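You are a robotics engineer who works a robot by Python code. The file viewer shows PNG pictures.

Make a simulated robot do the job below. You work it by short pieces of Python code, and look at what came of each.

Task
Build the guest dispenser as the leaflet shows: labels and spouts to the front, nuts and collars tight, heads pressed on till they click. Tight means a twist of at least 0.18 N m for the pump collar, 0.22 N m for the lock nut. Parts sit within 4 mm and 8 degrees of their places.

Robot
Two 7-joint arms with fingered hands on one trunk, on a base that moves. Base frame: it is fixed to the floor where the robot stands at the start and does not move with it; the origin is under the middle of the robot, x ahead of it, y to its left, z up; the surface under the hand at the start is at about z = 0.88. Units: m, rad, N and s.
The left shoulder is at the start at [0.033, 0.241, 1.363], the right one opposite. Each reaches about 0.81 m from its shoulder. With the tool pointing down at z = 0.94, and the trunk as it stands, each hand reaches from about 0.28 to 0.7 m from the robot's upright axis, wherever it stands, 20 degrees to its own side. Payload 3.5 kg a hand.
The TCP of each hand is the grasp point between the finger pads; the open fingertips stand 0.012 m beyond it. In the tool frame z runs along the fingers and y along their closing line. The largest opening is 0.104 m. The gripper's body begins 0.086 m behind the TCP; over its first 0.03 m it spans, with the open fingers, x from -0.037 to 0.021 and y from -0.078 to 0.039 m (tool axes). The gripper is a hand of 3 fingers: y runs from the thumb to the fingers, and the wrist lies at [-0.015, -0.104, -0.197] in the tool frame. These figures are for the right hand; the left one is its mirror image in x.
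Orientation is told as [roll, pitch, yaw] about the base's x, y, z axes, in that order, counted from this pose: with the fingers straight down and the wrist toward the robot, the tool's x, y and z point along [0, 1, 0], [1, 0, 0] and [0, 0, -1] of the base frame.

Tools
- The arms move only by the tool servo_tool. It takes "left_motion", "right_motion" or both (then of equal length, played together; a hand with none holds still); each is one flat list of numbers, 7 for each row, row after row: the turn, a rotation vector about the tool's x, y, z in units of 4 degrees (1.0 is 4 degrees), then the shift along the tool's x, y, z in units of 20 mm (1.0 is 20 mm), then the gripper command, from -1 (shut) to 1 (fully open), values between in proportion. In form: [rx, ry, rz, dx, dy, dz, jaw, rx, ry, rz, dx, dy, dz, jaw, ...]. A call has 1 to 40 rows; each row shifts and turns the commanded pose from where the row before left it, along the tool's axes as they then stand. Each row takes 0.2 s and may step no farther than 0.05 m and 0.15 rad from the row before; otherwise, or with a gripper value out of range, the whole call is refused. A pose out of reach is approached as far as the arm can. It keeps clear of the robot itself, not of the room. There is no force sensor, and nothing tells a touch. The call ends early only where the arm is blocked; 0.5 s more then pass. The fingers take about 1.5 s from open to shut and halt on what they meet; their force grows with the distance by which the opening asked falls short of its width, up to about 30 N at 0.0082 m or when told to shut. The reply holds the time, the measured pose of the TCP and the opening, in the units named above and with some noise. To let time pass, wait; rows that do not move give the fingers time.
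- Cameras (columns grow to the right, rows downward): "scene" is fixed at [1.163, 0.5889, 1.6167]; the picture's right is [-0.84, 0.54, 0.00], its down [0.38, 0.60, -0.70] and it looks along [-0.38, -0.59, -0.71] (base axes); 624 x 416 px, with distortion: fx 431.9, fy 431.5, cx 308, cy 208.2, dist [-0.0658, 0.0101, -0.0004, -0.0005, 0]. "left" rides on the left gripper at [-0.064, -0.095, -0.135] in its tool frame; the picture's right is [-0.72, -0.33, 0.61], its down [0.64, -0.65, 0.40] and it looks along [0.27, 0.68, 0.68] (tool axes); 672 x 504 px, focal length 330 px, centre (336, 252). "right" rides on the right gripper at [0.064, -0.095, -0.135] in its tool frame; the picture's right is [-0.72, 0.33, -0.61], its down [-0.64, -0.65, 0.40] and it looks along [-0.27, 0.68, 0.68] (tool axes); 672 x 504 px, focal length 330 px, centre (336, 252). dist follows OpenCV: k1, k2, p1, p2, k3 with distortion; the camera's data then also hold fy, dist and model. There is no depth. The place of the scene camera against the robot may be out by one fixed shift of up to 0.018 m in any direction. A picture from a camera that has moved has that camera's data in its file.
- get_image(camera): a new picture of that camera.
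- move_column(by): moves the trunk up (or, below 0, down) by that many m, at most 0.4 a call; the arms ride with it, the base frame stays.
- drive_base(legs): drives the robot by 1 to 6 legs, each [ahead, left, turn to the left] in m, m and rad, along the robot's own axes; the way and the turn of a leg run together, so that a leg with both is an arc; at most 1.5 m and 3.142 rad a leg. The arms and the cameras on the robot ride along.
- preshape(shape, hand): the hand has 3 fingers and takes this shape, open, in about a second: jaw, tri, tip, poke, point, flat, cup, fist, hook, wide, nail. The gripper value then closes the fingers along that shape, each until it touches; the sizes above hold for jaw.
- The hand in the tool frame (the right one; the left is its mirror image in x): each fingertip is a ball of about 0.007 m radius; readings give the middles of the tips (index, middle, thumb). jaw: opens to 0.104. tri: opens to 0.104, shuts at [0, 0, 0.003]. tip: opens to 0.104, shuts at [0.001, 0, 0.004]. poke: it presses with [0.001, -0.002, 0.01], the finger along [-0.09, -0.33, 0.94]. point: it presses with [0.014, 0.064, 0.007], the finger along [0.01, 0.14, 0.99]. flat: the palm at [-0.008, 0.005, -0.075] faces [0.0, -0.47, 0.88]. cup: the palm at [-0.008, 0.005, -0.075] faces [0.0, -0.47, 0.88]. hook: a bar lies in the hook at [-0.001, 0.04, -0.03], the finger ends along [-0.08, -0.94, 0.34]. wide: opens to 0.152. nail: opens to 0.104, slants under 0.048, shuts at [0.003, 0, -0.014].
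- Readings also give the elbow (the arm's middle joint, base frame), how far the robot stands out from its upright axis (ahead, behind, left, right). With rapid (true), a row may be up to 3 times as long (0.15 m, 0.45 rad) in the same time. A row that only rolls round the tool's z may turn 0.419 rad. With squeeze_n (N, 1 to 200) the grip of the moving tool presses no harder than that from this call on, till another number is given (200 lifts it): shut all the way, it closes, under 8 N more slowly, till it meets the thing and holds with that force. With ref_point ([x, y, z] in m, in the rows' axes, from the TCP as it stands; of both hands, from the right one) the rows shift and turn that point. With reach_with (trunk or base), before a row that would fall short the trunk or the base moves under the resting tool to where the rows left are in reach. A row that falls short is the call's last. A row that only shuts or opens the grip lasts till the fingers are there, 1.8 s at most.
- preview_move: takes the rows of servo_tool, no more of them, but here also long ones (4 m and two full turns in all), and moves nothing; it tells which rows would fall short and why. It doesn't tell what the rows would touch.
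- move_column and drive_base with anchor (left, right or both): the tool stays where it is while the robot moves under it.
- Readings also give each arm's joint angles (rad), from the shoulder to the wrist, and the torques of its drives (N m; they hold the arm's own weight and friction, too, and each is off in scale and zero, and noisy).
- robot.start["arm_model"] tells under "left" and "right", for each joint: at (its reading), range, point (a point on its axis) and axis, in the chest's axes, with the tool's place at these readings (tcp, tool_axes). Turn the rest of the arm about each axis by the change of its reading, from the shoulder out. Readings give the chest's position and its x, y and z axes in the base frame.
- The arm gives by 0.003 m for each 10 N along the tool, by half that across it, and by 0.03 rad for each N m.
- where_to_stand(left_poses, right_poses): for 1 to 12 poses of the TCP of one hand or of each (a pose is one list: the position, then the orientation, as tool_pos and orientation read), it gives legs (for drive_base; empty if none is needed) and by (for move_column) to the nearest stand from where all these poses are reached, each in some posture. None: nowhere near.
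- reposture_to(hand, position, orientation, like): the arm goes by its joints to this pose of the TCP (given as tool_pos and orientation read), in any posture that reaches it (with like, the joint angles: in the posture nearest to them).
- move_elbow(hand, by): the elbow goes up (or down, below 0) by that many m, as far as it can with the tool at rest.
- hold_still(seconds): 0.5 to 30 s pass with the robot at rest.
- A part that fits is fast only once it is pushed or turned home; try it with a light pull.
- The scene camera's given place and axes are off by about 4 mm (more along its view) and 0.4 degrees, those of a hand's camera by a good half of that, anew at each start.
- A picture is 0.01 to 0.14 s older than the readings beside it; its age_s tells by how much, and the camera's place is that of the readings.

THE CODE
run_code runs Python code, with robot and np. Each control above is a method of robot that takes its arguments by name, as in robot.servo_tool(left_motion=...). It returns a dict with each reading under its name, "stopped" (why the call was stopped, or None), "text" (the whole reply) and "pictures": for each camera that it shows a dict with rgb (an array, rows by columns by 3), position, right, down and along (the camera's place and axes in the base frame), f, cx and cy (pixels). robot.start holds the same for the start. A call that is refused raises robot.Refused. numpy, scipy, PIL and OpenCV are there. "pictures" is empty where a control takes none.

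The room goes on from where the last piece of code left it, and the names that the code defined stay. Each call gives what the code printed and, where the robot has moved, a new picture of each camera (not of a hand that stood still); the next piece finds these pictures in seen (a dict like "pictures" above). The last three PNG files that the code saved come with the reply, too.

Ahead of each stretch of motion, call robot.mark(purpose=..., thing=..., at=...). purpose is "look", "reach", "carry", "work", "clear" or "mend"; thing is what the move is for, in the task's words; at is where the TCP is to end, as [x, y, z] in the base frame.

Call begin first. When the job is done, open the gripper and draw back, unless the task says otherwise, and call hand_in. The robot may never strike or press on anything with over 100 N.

Request:
begin()

```text
The code runs in /workdir/runs/start0.
time_s: 0.0
left_tool_pos: [0.407, 0.2205, 1.1494]
left_orientation: [0.0, 0.001, 0.002]
left_grip_width: 0.1037
left_shape: jaw
left_fingertips: [[-0.0055, 0.0578, 0.0032], [0.012, 0.0593, 0.0041], [-0.0003, -0.059, 0.0018]]
left_joint angles: [0.525, 0.515, -0.309, 2.379, 0.475, -2.0, 0.635]
left_joint torques: [8.74, 2.33, 3.14, 2.13, -0.29, 0.66, 0.11]
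left_elbow: [0.1821, 0.3803, 1.1422]
right_tool_pos: [0.4505, -0.1176, 1.1356]
right_orientation: [0.0, -0.001, 0.0]
right_grip_width: 0.1038
right_shape: jaw
right_fingertips: [[0.0051, 0.0595, 0.0032], [-0.0114, 0.0593, 0.0041], [0.0005, -0.0586, 0.0019]]
right_joint angles: [0.564, 0.047, -0.431, 2.129, -0.007, -2.002, 0.431]
right_joint torques: [11.07, -1.69, 0.67, 3.02, -0.06, 0.61, -0.08]
right_elbow: [0.2082, -0.2421, 1.1129]
trunk travel left (down, up): [-0.458, 0.296]
robot x, y, heading: [-0.0017, 0.0008, 0.003]
stands out: [0.526, 0.24, 0.451, 0.308]
chest position: [0.0134, -0.0001, 1.3634]
chest axes: [[0.9994, 0.0, -0.0359], [0.0, 1.0, 0.0], [0.0359, 0.0, 0.9994]]
at 0 s; pictures: scene, right, left
```

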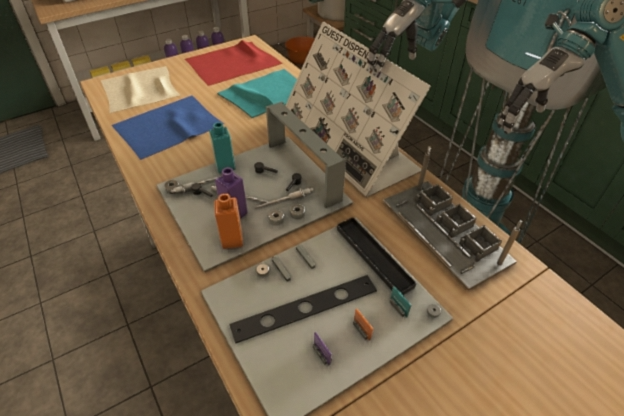

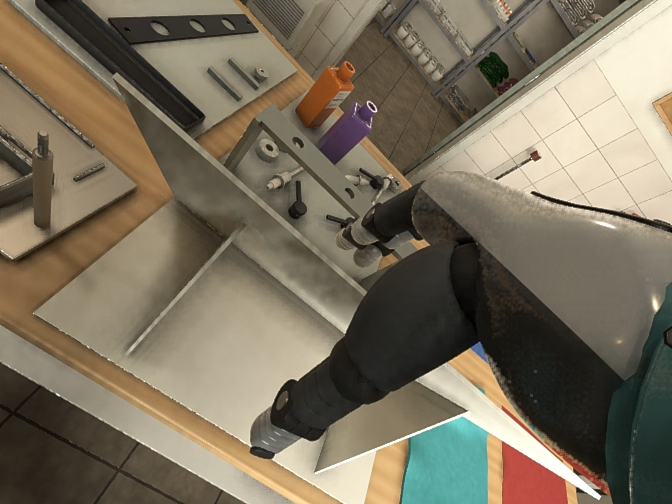

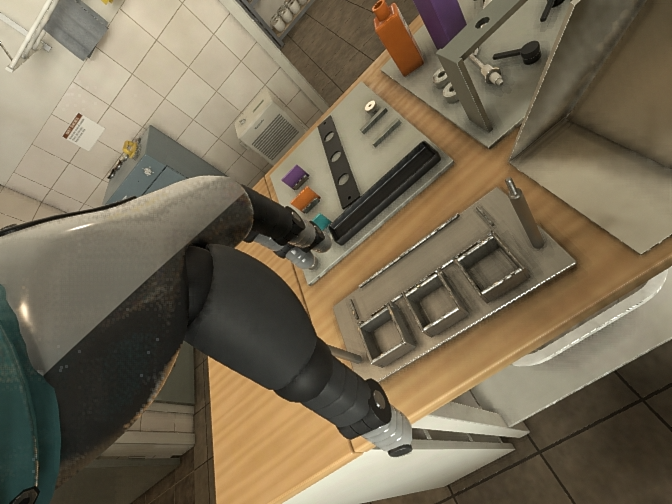

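```python
import cv2, numpy as np
from PIL import Image
print(robot.start.keys())
P=robot.start['pictures']
for k,v in P.items():
    print(k,{a:(b if a!='rgb' else b.shape) for a,b in v.items()})
print(robot.start['arm_model'])
def crop(img,box,s,name):
    x0,y0,x1,y1=box
    c=img[y0:y1,x0:x1]
    c=cv2.resize(c,None,fx=s,fy=s,interpolation=cv2.INTER_CUBIC)
    Image.fromarray(c).save(name)
sc=P['scene']['rgb']
crop(sc,(280,10,440,200),6,'a.png')
crop(sc,(150,90,370,280),5,'b.png')
crop(sc,(190,130,540,416),3,'c.png')
```

```text
dict_keys(['stopped', 'text', 'time_s', 'left_tool_pos', 'left_orientation', 'left_grip_width', 'left_shape', 'left_fingertips', 'left_joint angles', 'left_joint torques', 'left_elbow', 'right_tool_pos', 'right_orientation', 'right_grip_width', 'right_shape', 'right_fingertips', 'right_joint angles', 'right_joint torques', 'right_elbow', 'trunk travel left (down, up)', 'robot x, y, heading', 'stands out', 'chest position', 'chest axes', 'pictures', 'arm_model'])
scene {'position': array([1.163 , 0.5889, 1.6167]), 'right': array([-0.8425,  0.5387,  0.    ]), 'down': array([ 0.3831,  0.5991, -0.7031]), 'along': array([-0.3787, -0.5923, -0.7111]), 'f': 431.9, 'cx': 308.0, 'cy': 208.2, 'fy': 431.5, 'dist': array([-0.0658,  0.0101, -0.0004, -0.0005,  0.    ]), 'model': 'radial', 'age_s': 0.032, 'rgb': (416, 624, 3)}
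right {'position': array([ 0.3558, -0.0521,  1.2708]), 'right': array([ 0.3265, -0.7189,  0.6136]), 'down': array([-0.6528, -0.641 , -0.4037]), 'along': array([ 0.6836, -0.2688, -0.6786]), 'f': 330.4, 'cx': 336.0, 'cy': 252.0, 'age_s': 0.036, 'rgb': (504, 672, 3)}
left {'position': array([0.3122, 0.1562, 1.2853]), 'right': array([-0.3262, -0.7205, -0.612 ]), 'down': array([-0.6535,  0.6396, -0.4047]), 'along': array([ 0.683 ,  0.268 , -0.6795]), 'f': 330.4, 'cx': 336.0, 'cy': 252.0, 'age_s': 0.049, 'rgb': (504, 672, 3)}
{'left': {'at': [0.52482, 0.51417, -0.30962, 2.37923, 0.47421, -2.00085, 0.6346], 'range': [[-1.15192, 2.96706], [-0.40143, 2.56563], [-2.56563, 2.56563], [0.03491, 2.51327], [-2.86234, 2.86234], [-2.00713, 2.00713], [-3.00197, 3.00197]], 'point': [[0.02, 0.1735, 0.0], [0.02, 0.2405, 0.0], [0.0595, 0.285, -0.0682], [0.1774, 0.3812, -0.2173], [0.232, 0.3375, -0.155], [0.2898, 0.2354, -0.0064], [0.3245, 0.2355, -0.0491]], 'axis': [[0.0, -1.0, 0.0], [0.8654, 0.0, 0.5011], [-0.4363, -0.4918, 0.7535], [-0.0289, -0.8293, -0.5581], [-0.3056, 0.5389, -0.785], [-0.4603, -0.8053, -0.3736], [-0.6302, 0.0, 0.7764]], 'slides': [False, False, False, False, False, False, False], 'tcp': [0.4013, 0.2204, -0.1998], 'tool_axes': [[0.0, 1.0, 0.0], [0.9994, 0.0, 0.036], [0.036, 0.0, -0.9994]]}, 'right': {'at': [0.56357, 0.04747, -0.43092, 2.12843, -0.00698, -2.00137, 0.43022], 'range': [[-1.15192, 2.96706], [-0.40143, 2.56563], [-2.56563, 2.56563], [0.03491, 2.51327], [-2.86234, 2.86234], [-2.00713, 2.00713], [-3.00197, 3.00197]], 'point': [[0.02, -0.1735, 0.0], [0.02, -0.2405, 0.0], [0.0683, -0.2448, -0.0764], [0.2033, -0.2429, -0.2412], [0.2618, -0.2039, -0.1795], [0.3335, -0.1321, -0.0196], [0.3681, -0.1321, -0.0623]], 'axis': [[0.0, -1.0, 0.0], [-0.8454, 0.0, -0.5342], [0.5336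, -0.0475, -0.8444], [0.3301, -0.9075, 0.2596], [0.3784, 0.3792, 0.8444], [0.3241, -0.9088, 0.2629], [0.63, 0.0001, -0.7766]], 'slides': [False, False, False, False, False, False, False], 'tcp': [0.4449, -0.117, -0.213], 'tool_axes': [[-0.0002, 1.0, -0.0001], [0.9994, 0.0002, 0.0358], [0.0358, -0.0001, -0.9994]]}}
at 0 s; pictures: a.png, b.png, c.png
```

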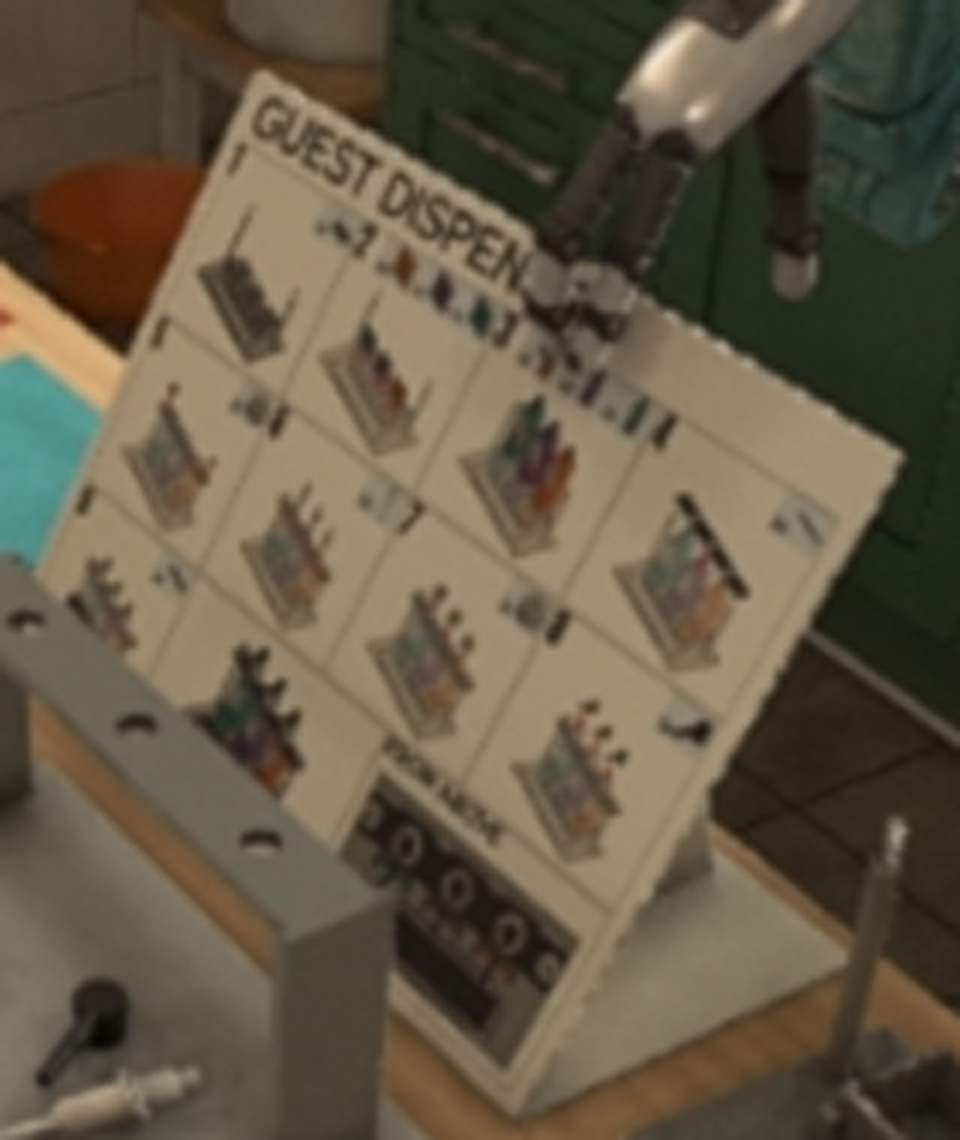

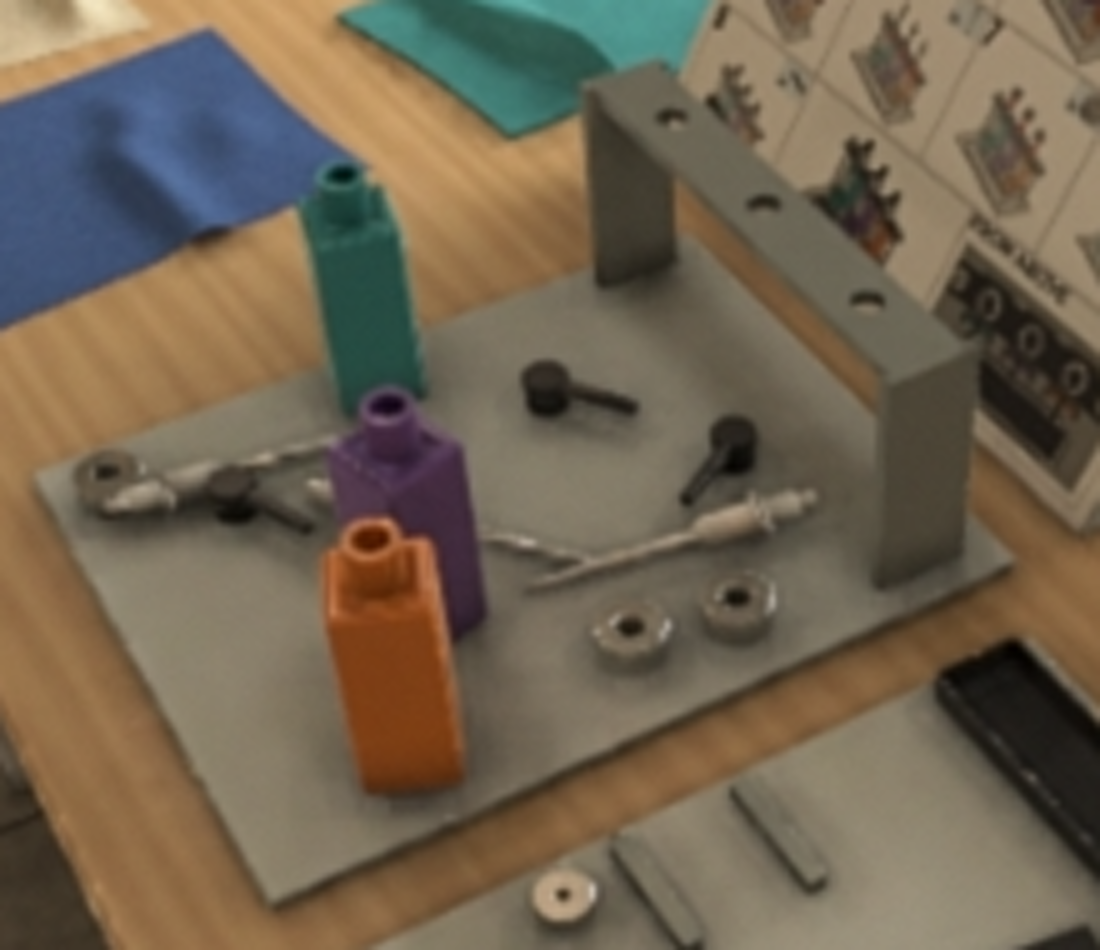

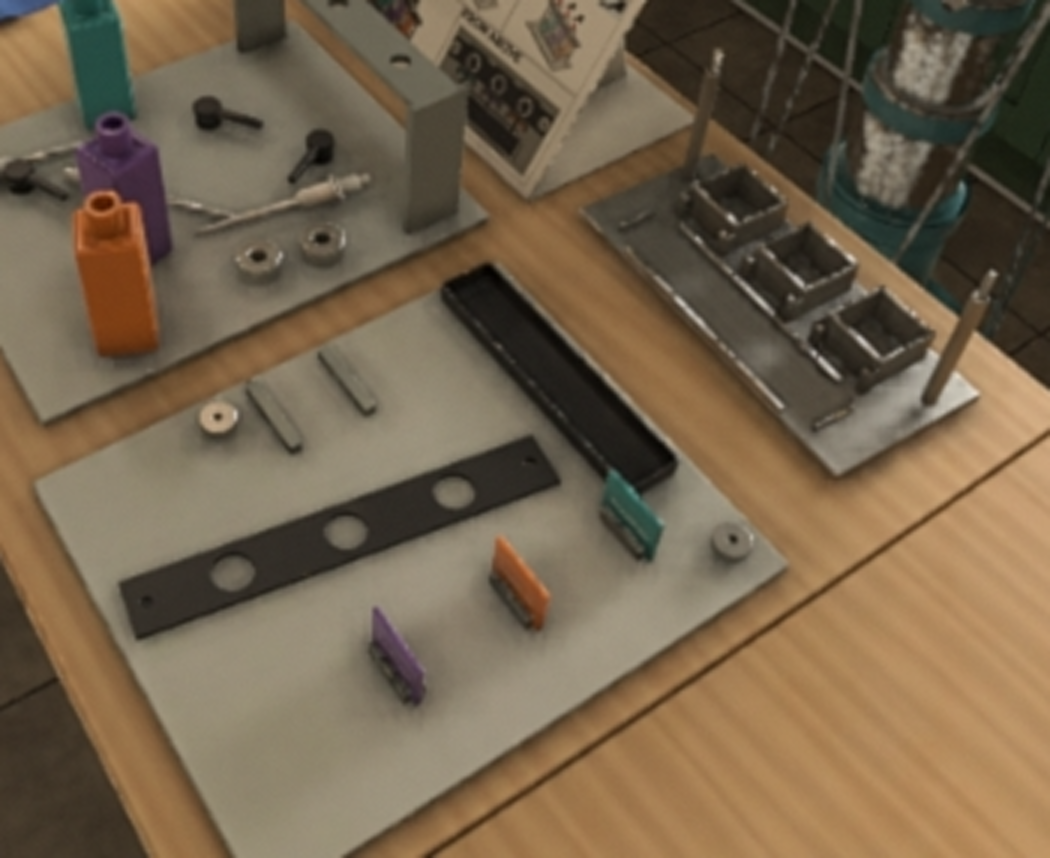

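```python
from scipy.spatial.transform import Rotation as Rot
import time
def avg(cam,n=8):
    ims=[];p=None
    for i in range(n):
        r=robot.get_image(camera=cam)
        p=r['pictures'][cam]; ims.append(p['rgb'].astype(float))
    q=dict(p); q['rgb']=np.clip(np.mean(ims,0)+.5,0,255).astype(np.uint8); q['f32']=np.mean(ims,0)
    return q
def Kd(p):
    K=np.array([[p['f'],0,p['cx']],[0,p.get('fy',p['f']),p['cy']],[0,0,1.]])
    return K,np.array(p.get('dist',np.zeros(5)),float)
def Rc(p): return np.array([p['right'],p['down'],p['along']]).T
def ray(p,uv):
    K,d=Kd(p)
    n=cv2.undistortPoints(np.array(uv,float).reshape(-1,1,2),K,d).reshape(-1,2)
    v=np.c_[n,np.ones(len(n))]@Rc(p).T
    v/=np.linalg.norm(v,axis=1)[:,None]
    return v[0] if np.ndim(uv)==1 else v
def onz(p,uv,z):
    v=ray(p,uv); o=np.array(p['position'])
    t=(z-o[2])/v[...,2]
    return o+v*np.asarray(t)[...,None]
def proj(p,X):
    X=np.array(X,float); one=X.ndim==1
    Y=(X.reshape(-1,3)-p['position'])@Rc(p)
    K,d=Kd(p)
    x=Y[:,0]/Y[:,2];y=Y[:,1]/Y[:,2];r2=x*x+y*y
    k=1+d[0]*r2+d[1]*r2*r2+d[4]*r2**3
    xd=x*k+2*d[2]*x*y+d[3]*(r2+2*x*x); yd=y*k+d[2]*(r2+2*y*y)+2*d[3]*x*y
    uv=np.c_[K[0,0]*xd+K[0,2],K[1,1]*yd+K[1,2]]
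    return uv[0] if one else uv
def tri(obs):
    A=np.zeros((3,3));b=np.zeros(3)
    for p,uv in obs:
        v=ray(p,uv);M=np.eye(3)-np.outer(v,v);A+=M;b+=M@p['position']
    X=np.linalg.solve(A,b)
    return X,[np.round(proj(p,X)-uv,1) for p,uv in obs]
np.set_printoptions(precision=4,suppress=True,linewidth=160)
t=time.time()
S0=avg('scene',24); L0=avg('left',8); R0=avg('right',8)
print(time.time()-t)
src=np.array([[280+258/6,10+68/6],[280+905/6,10+457/6],[280+515/6,10+1115/6],[280-10/6,10+640/6]],np.float32)-0.42
dst=np.array([[0,0],[1300,0],[1300,1100],[0,1100]],np.float32)+20
H=cv2.getPerspectiveTransform(src,dst)
f=S0['f32'].astype(np.float32)
f2=cv2.addWeighted(f,2.0,cv2.GaussianBlur(f,(0,0),1.0),-1.0,0)
w=cv2.warpPerspective(f2,H,(1340,1140),flags=cv2.INTER_LANCZOS4)
Image.fromarray(np.clip(w*1.4,0,255).astype(np.uint8)).save('a.png')
crop(L0['rgb'],(250,0,620,400),3,'b.png')
crop(R0['rgb'],(0,0,430,280),3,'c.png')
```

```text
28.50356435775757
at 0 s; pictures: a.png, b.png, c.png
```

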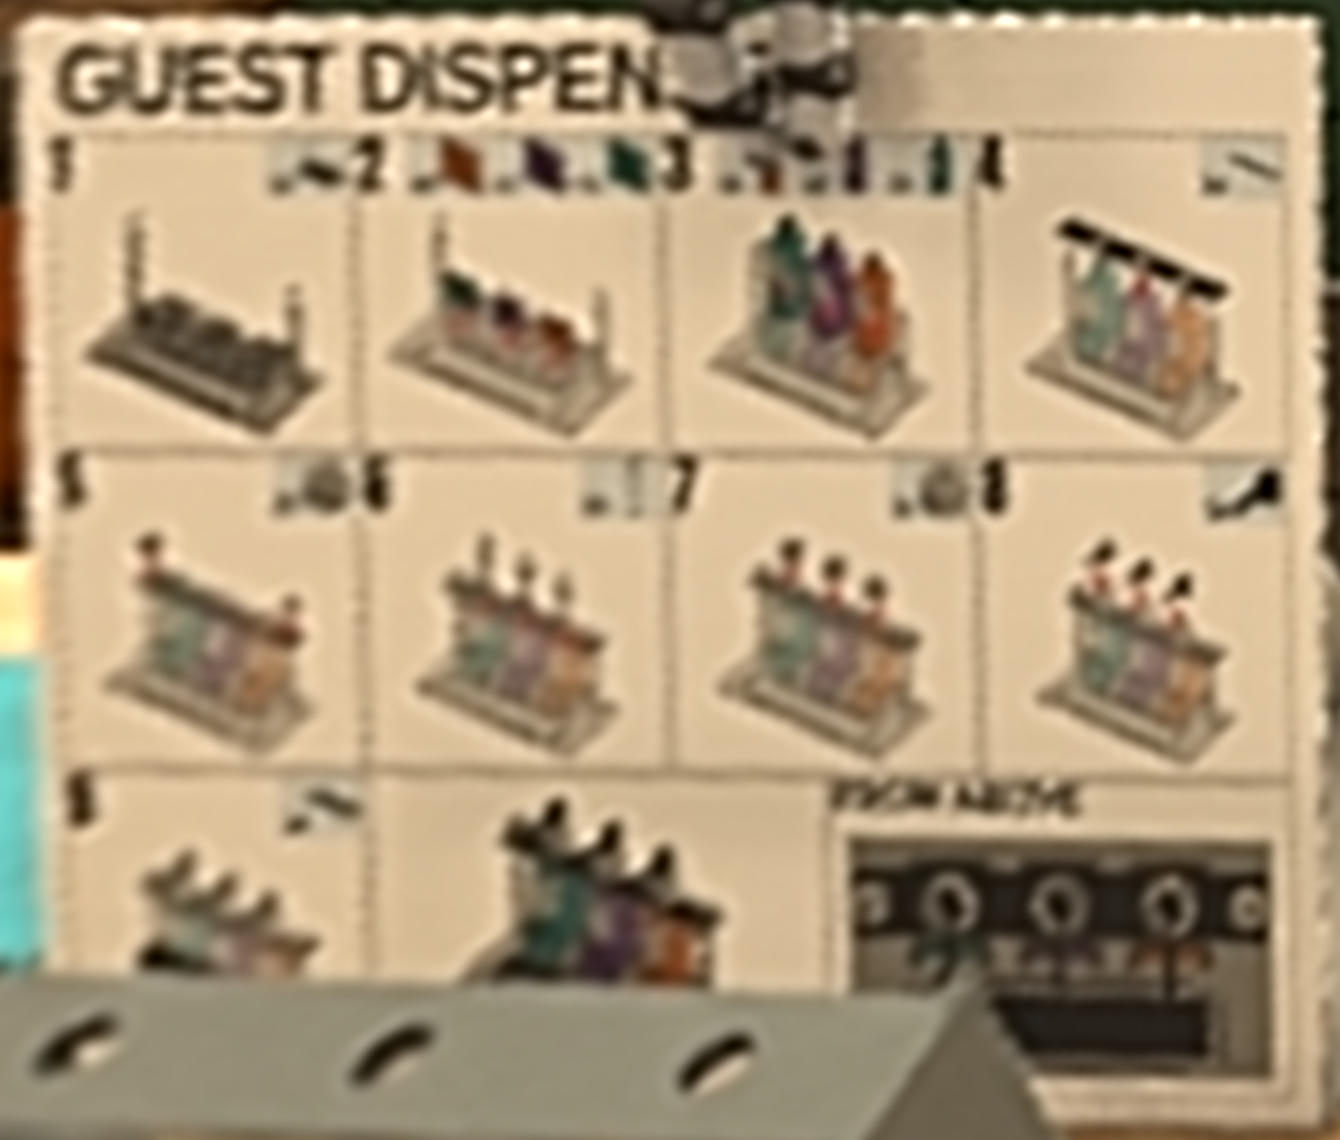

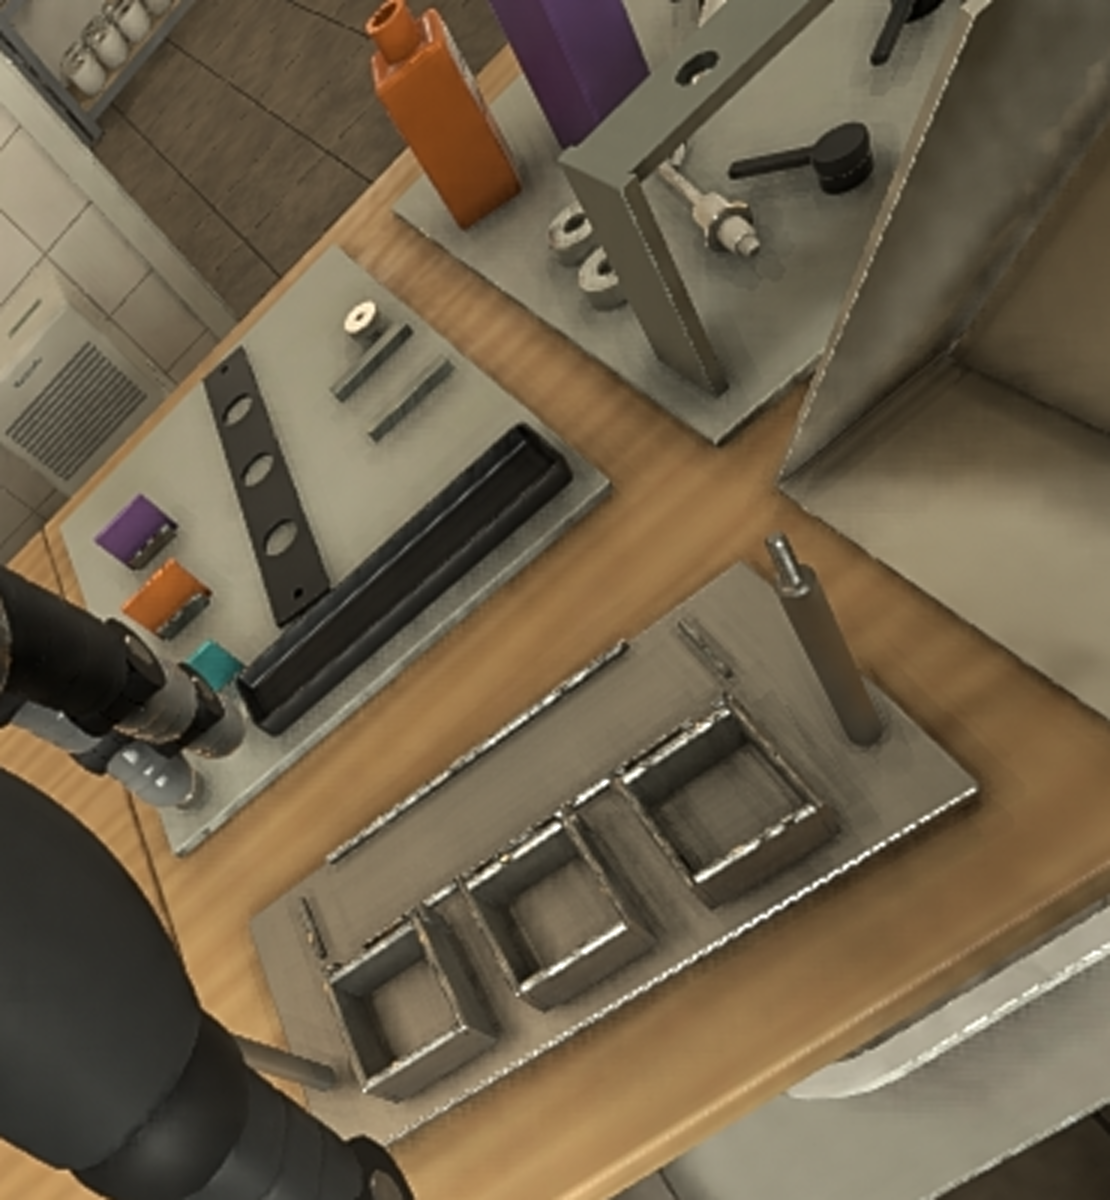

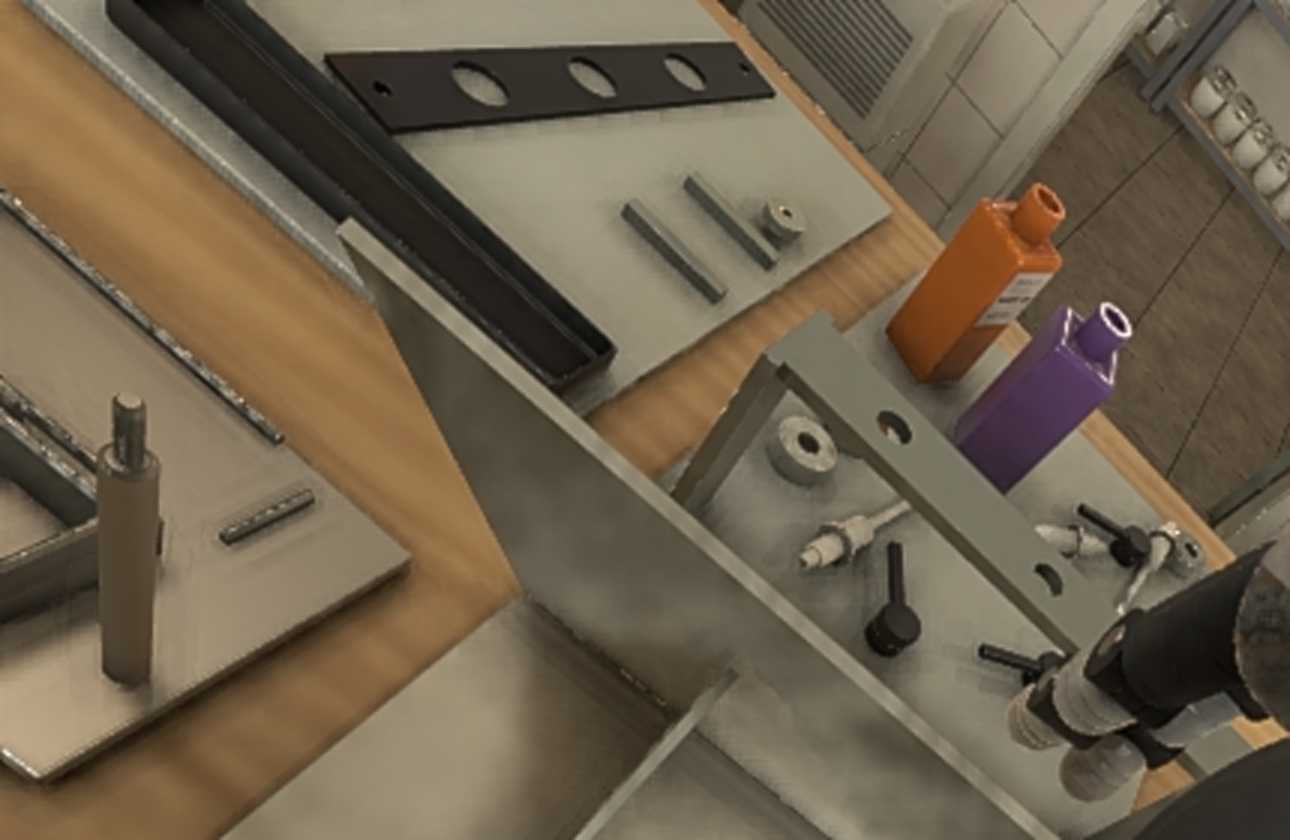

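```python
def cp(box,s,u,v): return np.array([box[0]+(u+.5)/s-.5,box[1]+(v+.5)/s-.5])
sC=lambda u,v:cp((190,130),3,u,v); sB=lambda u,v:cp((150,90),5,u,v); lB=lambda u,v:cp((250,0),3,u,v); rC=lambda u,v:cp((0,0),3,u,v)
pts={
'postR top':[(S0,sC(718,52)),(L0,lB(777,540)),(R0,rC(128,401))],
'base FR':[(S0,sC(582,209)),(L0,lB(742,563)),(R0,rC(410,556))],
'base BR':[(L0,lB(977,790)),(R0,rC(38,777))],
'base FL':[(S0,sC(836,472)),(L0,lB(252,920))],
'trayL far R':[(S0,sC(37,484)),(L0,lB(334,246)),(R0,rC(892,210))],
'trayL near L':[(S0,sC(787,565)),(L0,lB(178,850))],
'nut1':[(S0,sC(217,416)),(L0,lB(360,316)),(R0,rC(786,213))],
'bar h1':[(S0,sC(531,461)),(L0,lB(297,593)),(R0,rC(382,89))],
'bar h2':[(S0,sC(147,600)),(L0,lB(224,370)),(R0,rC(744,69))],
'orange top':[(S0,sB(370,538)),(L0,lB(386,12)),(R0,rC(1047,200))],
'purple top':[(S0,sB(388,405)),(R0,rC(1116,320))],
'stand h1':[(S0,sB(867,301)),(L0,lB(696,68)),(R0,rC(895,428))],
'collar1':[(S0,sB(738,597)),(R0,rC(808,443))],
'head1':[(S0,sB(734,433)),(L0,lB(843,146)),(R0,rC(898,624))],
}
for k,o in pts.items():
    X,e=tri(o); s=''
    hh=[a for a in o if a[0] is not S0]
    if len(hh)==2: s=tri(hh)
    print(k,X,e,'| hands',s)
def ortho(p,z,x0,x1,y0,y1,res=0.001,grid=0.05):
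    xs=np.arange(x1,x0,-res); ys=np.arange(y1,y0,-res)
    X,Y=np.meshgrid(xs,ys,indexing='ij')
    W=np.c_[X.ravel(),Y.ravel(),np.full(X.size,z)]
    uv=proj(p,W); bad=((W-p['position'])@p['along'])<0.01; uv[bad]=-10
    uv=uv.reshape(X.shape+(2,)).astype(np.float32)
    im=cv2.remap(p['rgb'],uv[...,0],uv[...,1],cv2.INTER_CUBIC)
    if grid:
        for gx in np.arange(np.ceil(x0/grid)*grid,x1,grid):
            r=int(round((x1-gx)/res)); cv2.line(im,(0,r),(12,r),(255,255,0),1); cv2.putText(im,'%.3f'%gx,(14,r+4),0,0.4,(255,255,0),1)
            for gy in np.arange(np.ceil(y0/grid)*grid,y1,grid):
                c=int(round((y1-gy)/res)); cv2.circle(im,(c,r),1,(0,255,255),-1)
        for gy in np.arange(np.ceil(y0/grid)*grid,y1,grid):
            c=int(round((y1-gy)/res)); cv2.line(im,(c,0),(c,12),(255,255,0),1); cv2.putText(im,'%.3f'%gy,(c-18,24),0,0.4,(255,255,0),1)
    return im
def save(im,n): Image.fromarray(im).save(n)
save(ortho(S0,0.885,0.2,1.05,-0.5,0.6,0.0008),'a.png')
```

```text
postR top [0.5044 0.0822 1.0207] [array([3.2, 0.9]), array([ 0.4, -2.4]), array([10.6,  3.3])] | hands (array([0.4995, 0.0851, 1.0246]), [array([0.3, 0.3]), array([ 0.4, -0.4])])
base FR [0.6023 0.0618 0.8883] [array([2.2, 1.3]), array([ 0.5, -2. ]), array([3.4, 0.9])] | hands (array([0.5996, 0.0644, 0.8894]), [array([-0.1, -0. ]), array([-0. ,  0.1])])
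base BR [0.4611 0.0744 0.8858] [array([0.4, 0.3]), array([ 0.4, -0.4])] | hands (array([0.4611, 0.0744, 0.8858]), [array([0.4, 0.3]), array([ 0.4, -0.4])])
base FL [0.6215 0.3525 0.8911] [array([2.6, 0.9]), array([ 1.7, -2.8])] | hands 
trayL far R [1.0791 0.0677 0.8895] [array([0.8, 0.6]), array([-1. , -0.5]), array([0.5, 1.3])] | hands (array([1.0671, 0.0681, 0.895 ]), [array([-0.5, -0.6]), array([-0.5,  0.7])])
trayL near L [0.7    0.3831 0.8878] [array([2. , 0.8]), array([ 1.1, -1.8])] | hands 
nut1 [0.9542 0.0951 0.904 ] [array([1.8, 1.3]), array([-0.7, -0.6]), array([1.9, 1.3])] | hands (array([0.9417, 0.096 , 0.91  ]), [array([-0.2, -0.2]), array([-0.2,  0.3])])
bar h1 [0.7913 0.2366 0.8956] [array([2.9, 1.4]), array([ 0.4, -1.3]), array([3.3, 1.4])] | hands (array([0.7867, 0.2382, 0.8976]), [array([0. , 0.1]), array([ 0.1, -0.1])])
bar h2 [1.0553 0.19   0.8963] [array([1.8, 1.4]), array([-0.5, -0.7]), array([1.5, 1.2])] | hands (array([1.0451, 0.1899, 0.9004]), [array([-0.3, -0.2]), array([-0.2,  0.4])])
orange top [ 0.9708 -0.0189  1.0231] [array([1. , 0.7]), array([-1.5,  0.3]), array([1.5, 1.6])] | hands (array([ 0.9526, -0.0162,  1.0295]), [array([-0.3, -0.4]), array([-0.3,  0.4])])
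purple top [ 0.931  -0.0895  1.0237] [array([0.4, 0.6]), array([ 0.9, -0. ])] | hands 
stand h1 [ 0.7148 -0.0439  1.0163] [array([1.3, 1.3]), array([-0.5, -1.1]), array([2.4, 1. ])] | hands (array([ 0.7091, -0.0412,  1.0186]), [array([-0.1, -0.1]), array([-0.1,  0.1])])
collar1 [ 0.8057 -0.0112  0.905 ] [array([1.2, 0.9]), array([2.1, 0.2])] | hands 
head1 [ 0.7465 -0.1102  0.9036] [array([1.3, 1.2]), array([-1.1, -0.7]), array([2.2, 1.1])] | hands (array([ 0.737 , -0.1053,  0.9103]), [array([-0.3, -0.3]), array([-0.2,  0.3])])
at 0 s; pictures: a.png
```

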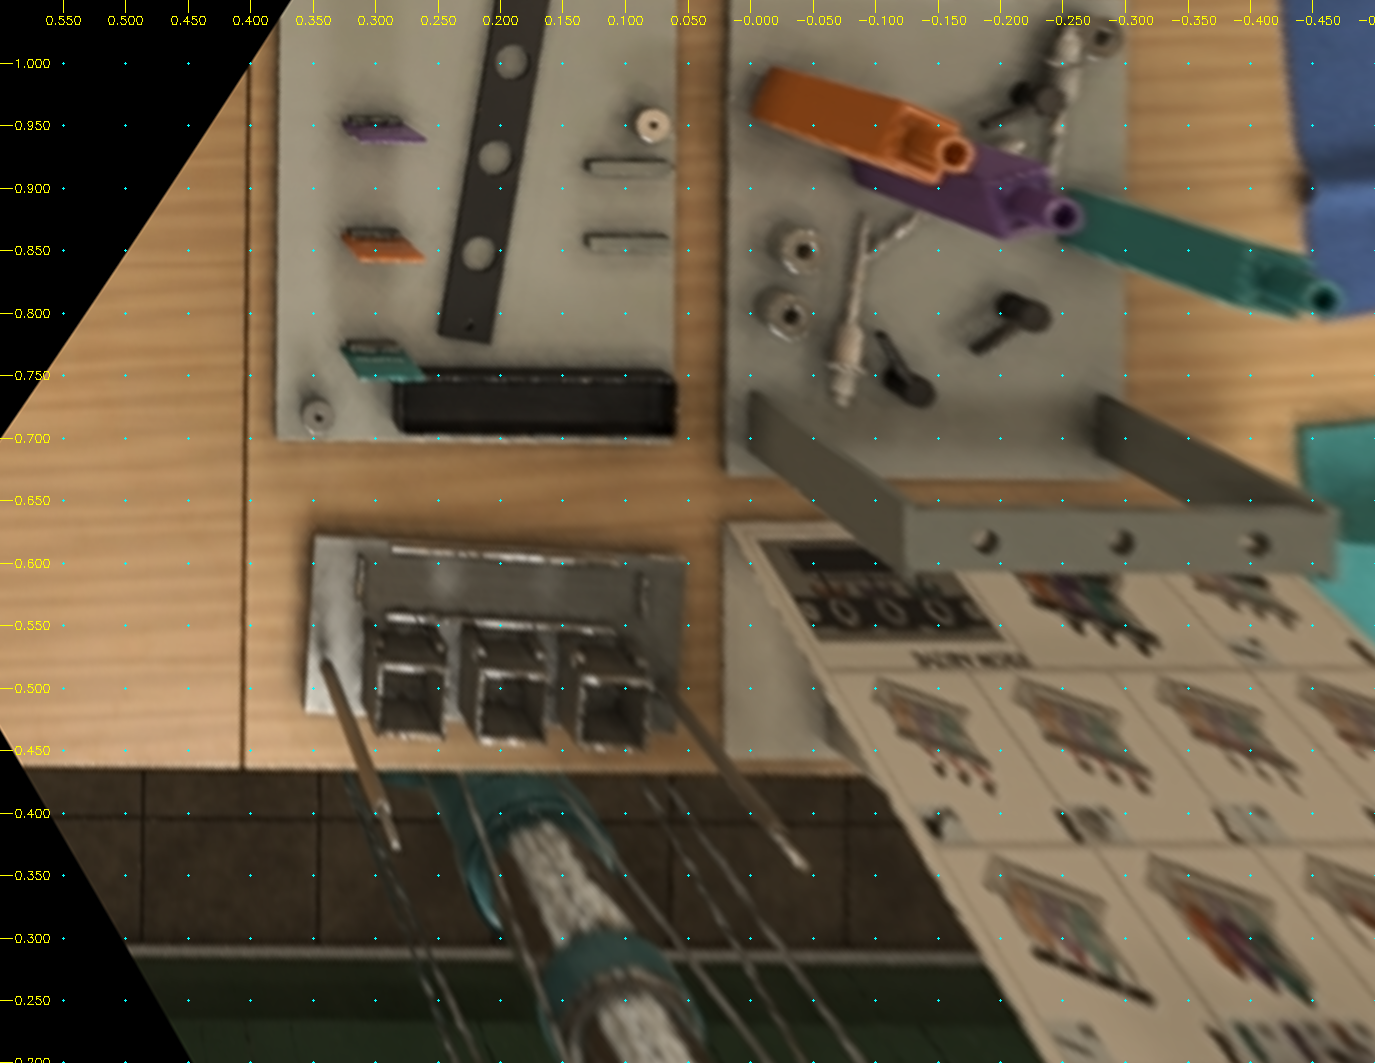

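```python
for name,kw in [('L plate purple',dict(left_poses=[[0.95,0.30,0.92,0,0,0]])),
 ('L plate teal+slot',dict(left_poses=[[0.77,0.30,0.92,0,0,0],[0.55,0.13,0.93,0,0,0]])),
 ('L all',dict(left_poses=[[0.95,0.30,0.92,0,0,0],[0.55,0.13,0.93,0,0,0],[0.55,0.28,0.93,0,0,0]])),
 ('R far collar',dict(right_poses=[[1.02,-0.27,0.9,0,0,0]])),
 ('R far collar pitch',dict(right_poses=[[1.02,-0.27,0.9,0,-0.5,0]])),
 ('R far+fix',dict(right_poses=[[1.02,-0.27,0.9,0,0,0],[0.51,0.13,1.05,0,0,0]])),
 ]:
    try:
        r=robot.where_to_stand(**kw); print(name,r['text'])
    except Exception as e: print(name,'ERR',e)
r=robot.preview_move(left_motion=[0,0,0,0,(0.95-0.407)/0.02,(1.149-0.92)/0.02,1]); print(r['text'])
r=robot.preview_move(left_motion=[0,0,0,0,(0.77-0.407)/0.02,(1.149-0.92)/0.02,1]); print(r['text'])
r=robot.preview_move(left_motion=[0,0,0,0,(0.70-0.407)/0.02,(1.149-0.92)/0.02,1]); print(r['text'])
def sharp(p,a=1.0,g=1.0):
    f=p['f32'].astype(np.float32) if 'f32' in p else p['rgb'].astype(np.float32)
    return np.clip(g*cv2.addWeighted(f,1+a,cv2.GaussianBlur(f,(0,0),1.0),-a,0),0,255).astype(np.uint8)
crop(sharp(S0,1,1.4),(295,275,450,375),8,'a.png')
crop(sharp(S0,1,1.4),(380,130,540,300),7,'b.png')
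crop(sharp(S0,1,1.2),(400,0,624,260),4,'c.png')
```

```text
L plate purple legs: [[0.15, 0.15, 0.0], [0.0, 0.0, -0.524]]
by: -0.3
L plate teal+slot legs: [[0.15, 0.0, 0.0]]
by: -0.2
L all legs: [[0.15, 0.15, 0.0], [0.0, 0.0, -1.047]]
by: 0.0
R far collar legs: [[0.15, -0.225, 0.0], [0.0, 0.0, 1.047]]
by: -0.3
R far collar pitch legs: [[0.15, -0.075, 0.0], [0.0, 0.0, 0.524]]
by: -0.3
R far+fix legs: [[0.15, -0.225, 0.0], [0.0, 0.0, 1.047]]
by: -0.3
left hand would fall short: row 1 (row 1: the arm is stretched; short by 0.267 m and 0.0 rad; no clear posture reaches the last pose from here; it does with the base 0.2 m ahead and 0.0 to the left and the trunk moved by -0.3; with reach_with the robot looks for a place from which the rows are in reach)
left fingertips at the last pose, as now bent (base frame): [[1.008, 0.214, 0.918], [1.009, 0.231, 0.917], [0.891, 0.22, 0.919]]
left hand would fall short: row 1 (row 1: the arm is stretched; short by 0.098 m and 0.0 rad; the last pose is in reach with the trunk moved by -0.35 m; with reach_with the robot looks for a place from which the rows are in reach)
left fingertips at the last pose, as now bent (base frame): [[0.828, 0.214, 0.918], [0.829, 0.231, 0.917], [0.711, 0.22, 0.919]]
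left hand would fall short: row 1 (row 1: the arm is stretched; short by 0.032 m and 0.0 rad; the last pose is in reach with the trunk moved by -0.15 m; with reach_with the robot looks for a place from which the rows are in reach)
left fingertips at the last pose, as now bent (base frame): [[0.758, 0.214, 0.918], [0.759, 0.231, 0.917], [0.641, 0.22, 0.919]]
at 0 s; pictures: scene, a.png, b.png, c.png
```

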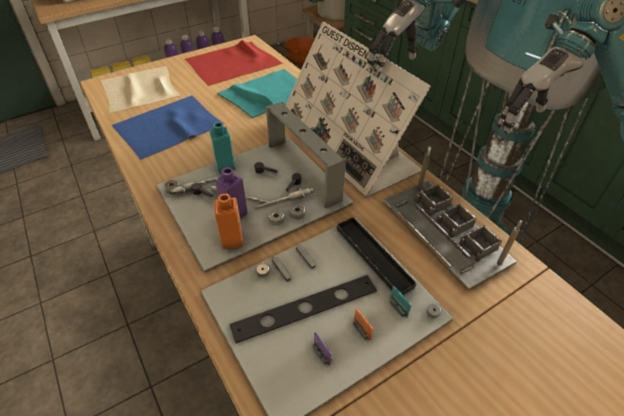

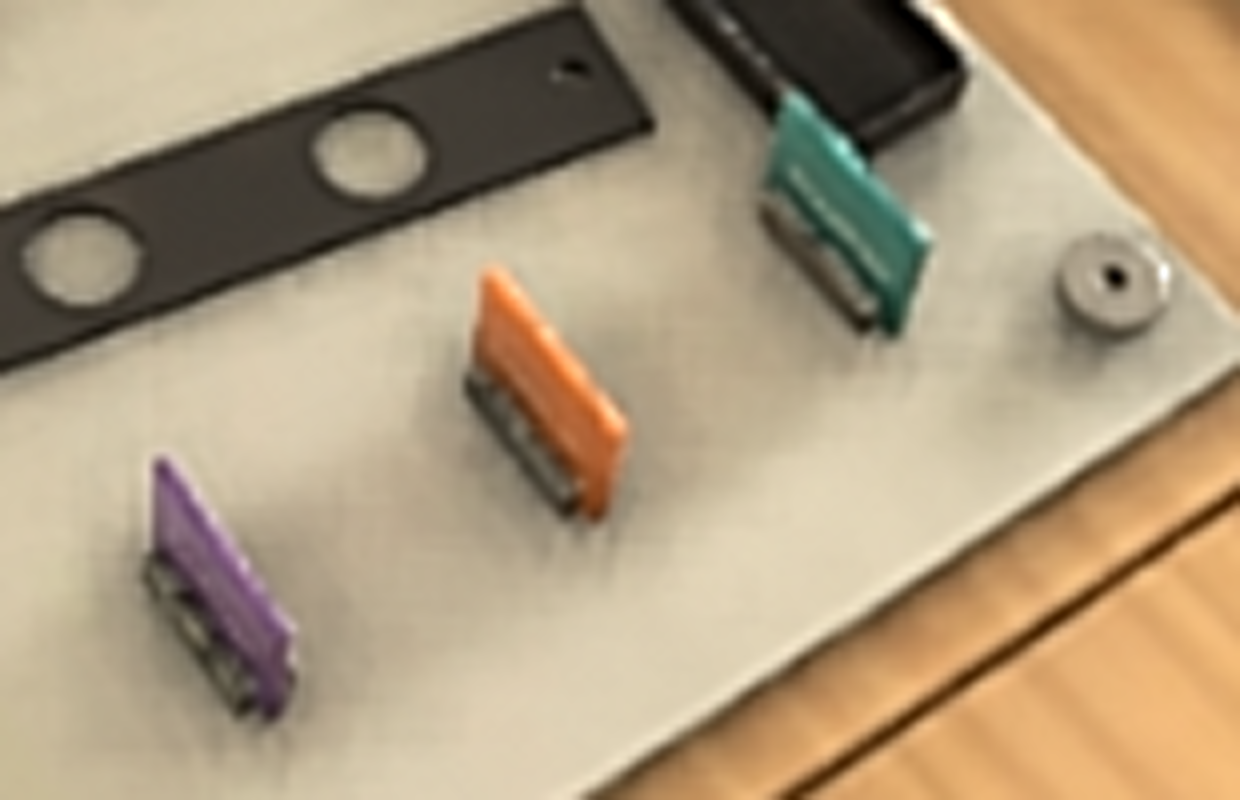

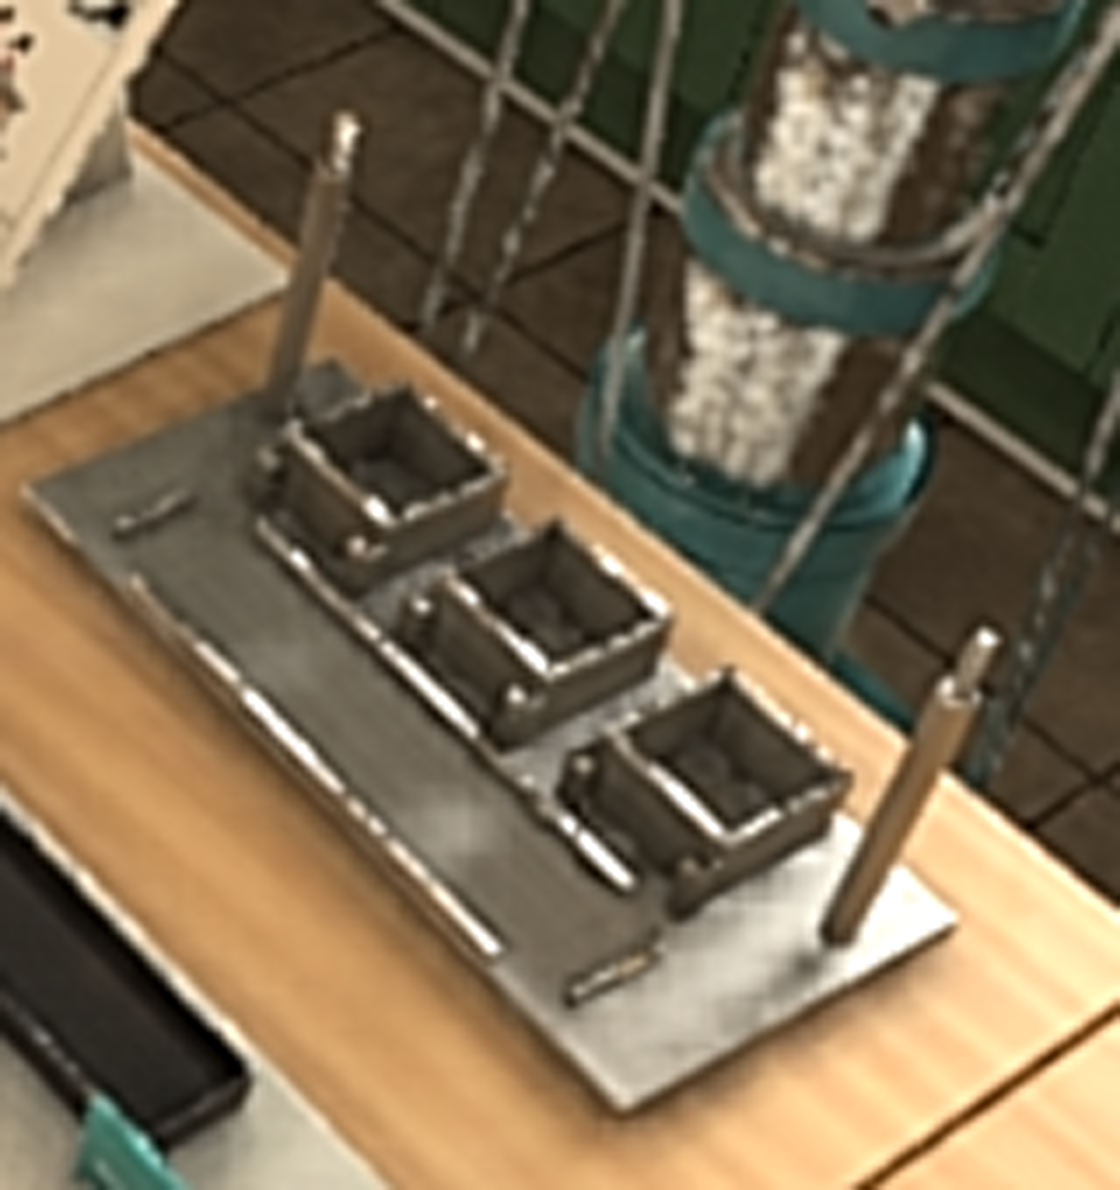

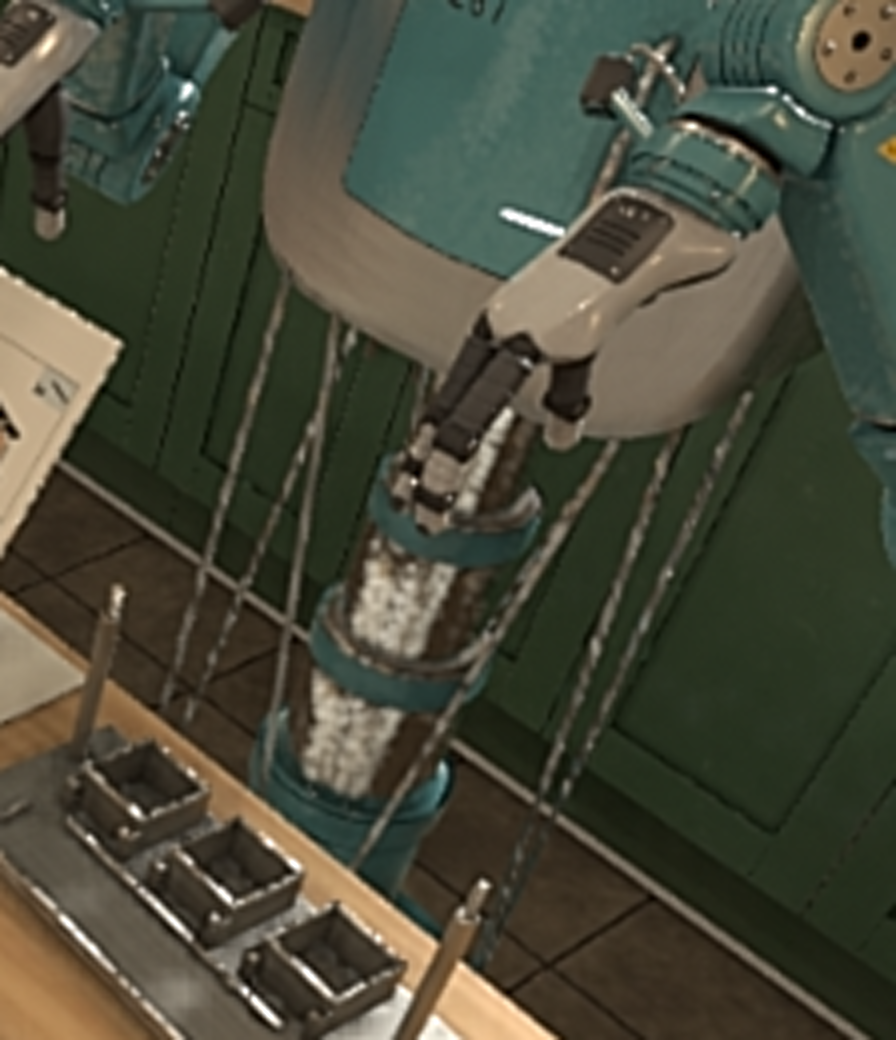

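```python
import os; print(os.cpu_count())
AM=robot.start['arm_model']
R0M=np.array([[0,1,0],[1,0,0],[0,0,-1.]]).T
def Rori(o): return Rot.from_euler('xyz',o).as_matrix()@R0M
def ori(R): return Rot.from_matrix(R@R0M.T).as_euler('xyz')
def rod(a,t):
    K=np.array([[0,-a[2],a[1]],[a[2],0,-a[0]],[-a[1],a[0],0]]); return np.eye(3)+np.sin(t)*K+(1-np.cos(t))*K@K
MD={h:dict(at=np.array(m['at']),rg=np.array(m['range']),pt=np.array(m['point']),ax=np.array(m['axis'])/np.linalg.norm(m['axis'],axis=1)[:,None],tcp=np.array(m['tcp']),R=Rot.from_matrix(np.array(m['tool_axes']).T).as_matrix()) for h,m in AM.items()}
def fk(h,q):
    m=MD[h];R=np.eye(3);t=np.zeros(3);P=[];A=[]
    for i in range(7):
        P.append(R@m['pt'][i]+t);A.append(R@m['ax'][i])
        Ri=rod(m['ax'][i],q[i]-m['at'][i]); t=t+R@(m['pt'][i]-Ri@m['pt'][i]); R=R@Ri
    return R@m['tcp']+t,R@m['R'],np.array(P),np.array(A)
def chest(x,y,th,z,pitch=0.036):
    Rz=rod([0,0,1],th); return np.array([x,y,0])+Rz@np.array([0.0134,0,z]),Rz@rod([0,1,0],pitch)
def logR(R):
    w=np.array([R[2,1]-R[1,2],R[0,2]-R[2,0],R[1,0]-R[0,1]])/2; s=np.linalg.norm(w); c=(np.trace(R)-1)/2
    if s<1e-6: return w if c>0 else Rot.from_matrix(R).as_rotvec()
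    return w/s*np.arctan2(s,c)
def ik(h,C,p,R,q0,it=60,mg=0.03):
    m=MD[h];pc=C[1].T@(np.array(p)-C[0]);Rc_=C[1].T@R;q=np.array(q0,float)
    lo=m['rg'][:,0]+mg;hi=m['rg'][:,1]-mg; q=np.clip(q,lo,hi)
    for k in range(it):
        t,Rt,P,A=fk(h,q); e=np.r_[pc-t,0.25*logR(Rc_@Rt.T)]
        if np.linalg.norm(e)<2e-4: return q,True
        J=np.r_[np.cross(A,t-P).T,0.25*A.T]; w=np.ones(7)
        for _ in range(3):
            Jw=J*w; dq=w*(Jw.T@np.linalg.solve(Jw@Jw.T+2e-4*np.eye(6),e))
            b=((q<=lo+1e-6)&(dq<0))|((q>=hi-1e-6)&(dq>0))
            if not b.any(): break
            w[b]=0
        dq*=min(1,0.4/max(1e-9,abs(dq).max())); q=np.clip(q+dq,lo,hi)
    return q,False
# leaflet + stand
sA=lambda u,v:cp((280,10),6,u,v)
print('leaflet top L',tri([(S0,sA(905,457)),(L0,np.array([575.,1.])),(R0,rC(343,229))]),tri([(S0,sA(905,457)),(R0,rC(343,229))]))
print('leaflet top R',tri([(S0,sA(258,68)),(R0,np.array([598.,497.]))]))
print('leaflet foot',tri([(S0,sA(515,1115)),(L0,lB(780,485))]))
print('stand',tri([(S0,sB(888,384)),(L0,lB(561,157)),(R0,rC(826,312))]),tri([(S0,sB(975,352)),(L0,lB(625,188)),(R0,rC(765,353))]))
print('stand far',onz(S0,sB(585,83),1.018),onz(S0,sB(665,62),1.018))
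crop(L0['rgb'],(300,280,672,504),3,'a.png')
print(robot.where_to_stand(left_poses=[[1.1,0.3,0.92,0,0,0]])['text'])
print(robot.where_to_stand(left_poses=[[1.05,0.3,0.92,0,0,0]])['text'])
```

```text
2
leaflet top L (array([0.4792, 0.0254, 1.1415]), [array([2.7, 0.7]), array([-0.3, -0.6]), array([15. ,  5.5])]) (array([0.4794, 0.0255, 1.1417]), [array([2.6, 0.6]), array([15.3,  5. ])])
leaflet top R (array([ 0.479 , -0.4053,  1.1388]), [array([0., 0.]), array([ 0.1, -0. ])])
leaflet foot (array([0.6286, 0.0215, 0.8816]), [array([1.4, 1.5]), array([ 1.5, -3.5])])
stand (array([0.7393, 0.0085, 1.0162]), [array([1.3, 1.1]), array([-0.6, -1. ]), array([2.1, 1.2])]) (array([0.6924, 0.0093, 1.0143]), [array([1.6, 1. ]), array([-1.4, -0.5]), array([3.3, 2.1])])
stand far [ 0.7356 -0.2761  1.018 ] [ 0.691  -0.2713  1.018 ]
legs: None
by: None
legs: [[0.15, 0.225, 0.0], [0.0, 0.0, -1.047]]
by: -0.3
at 0 s; pictures: scene, a.png
```

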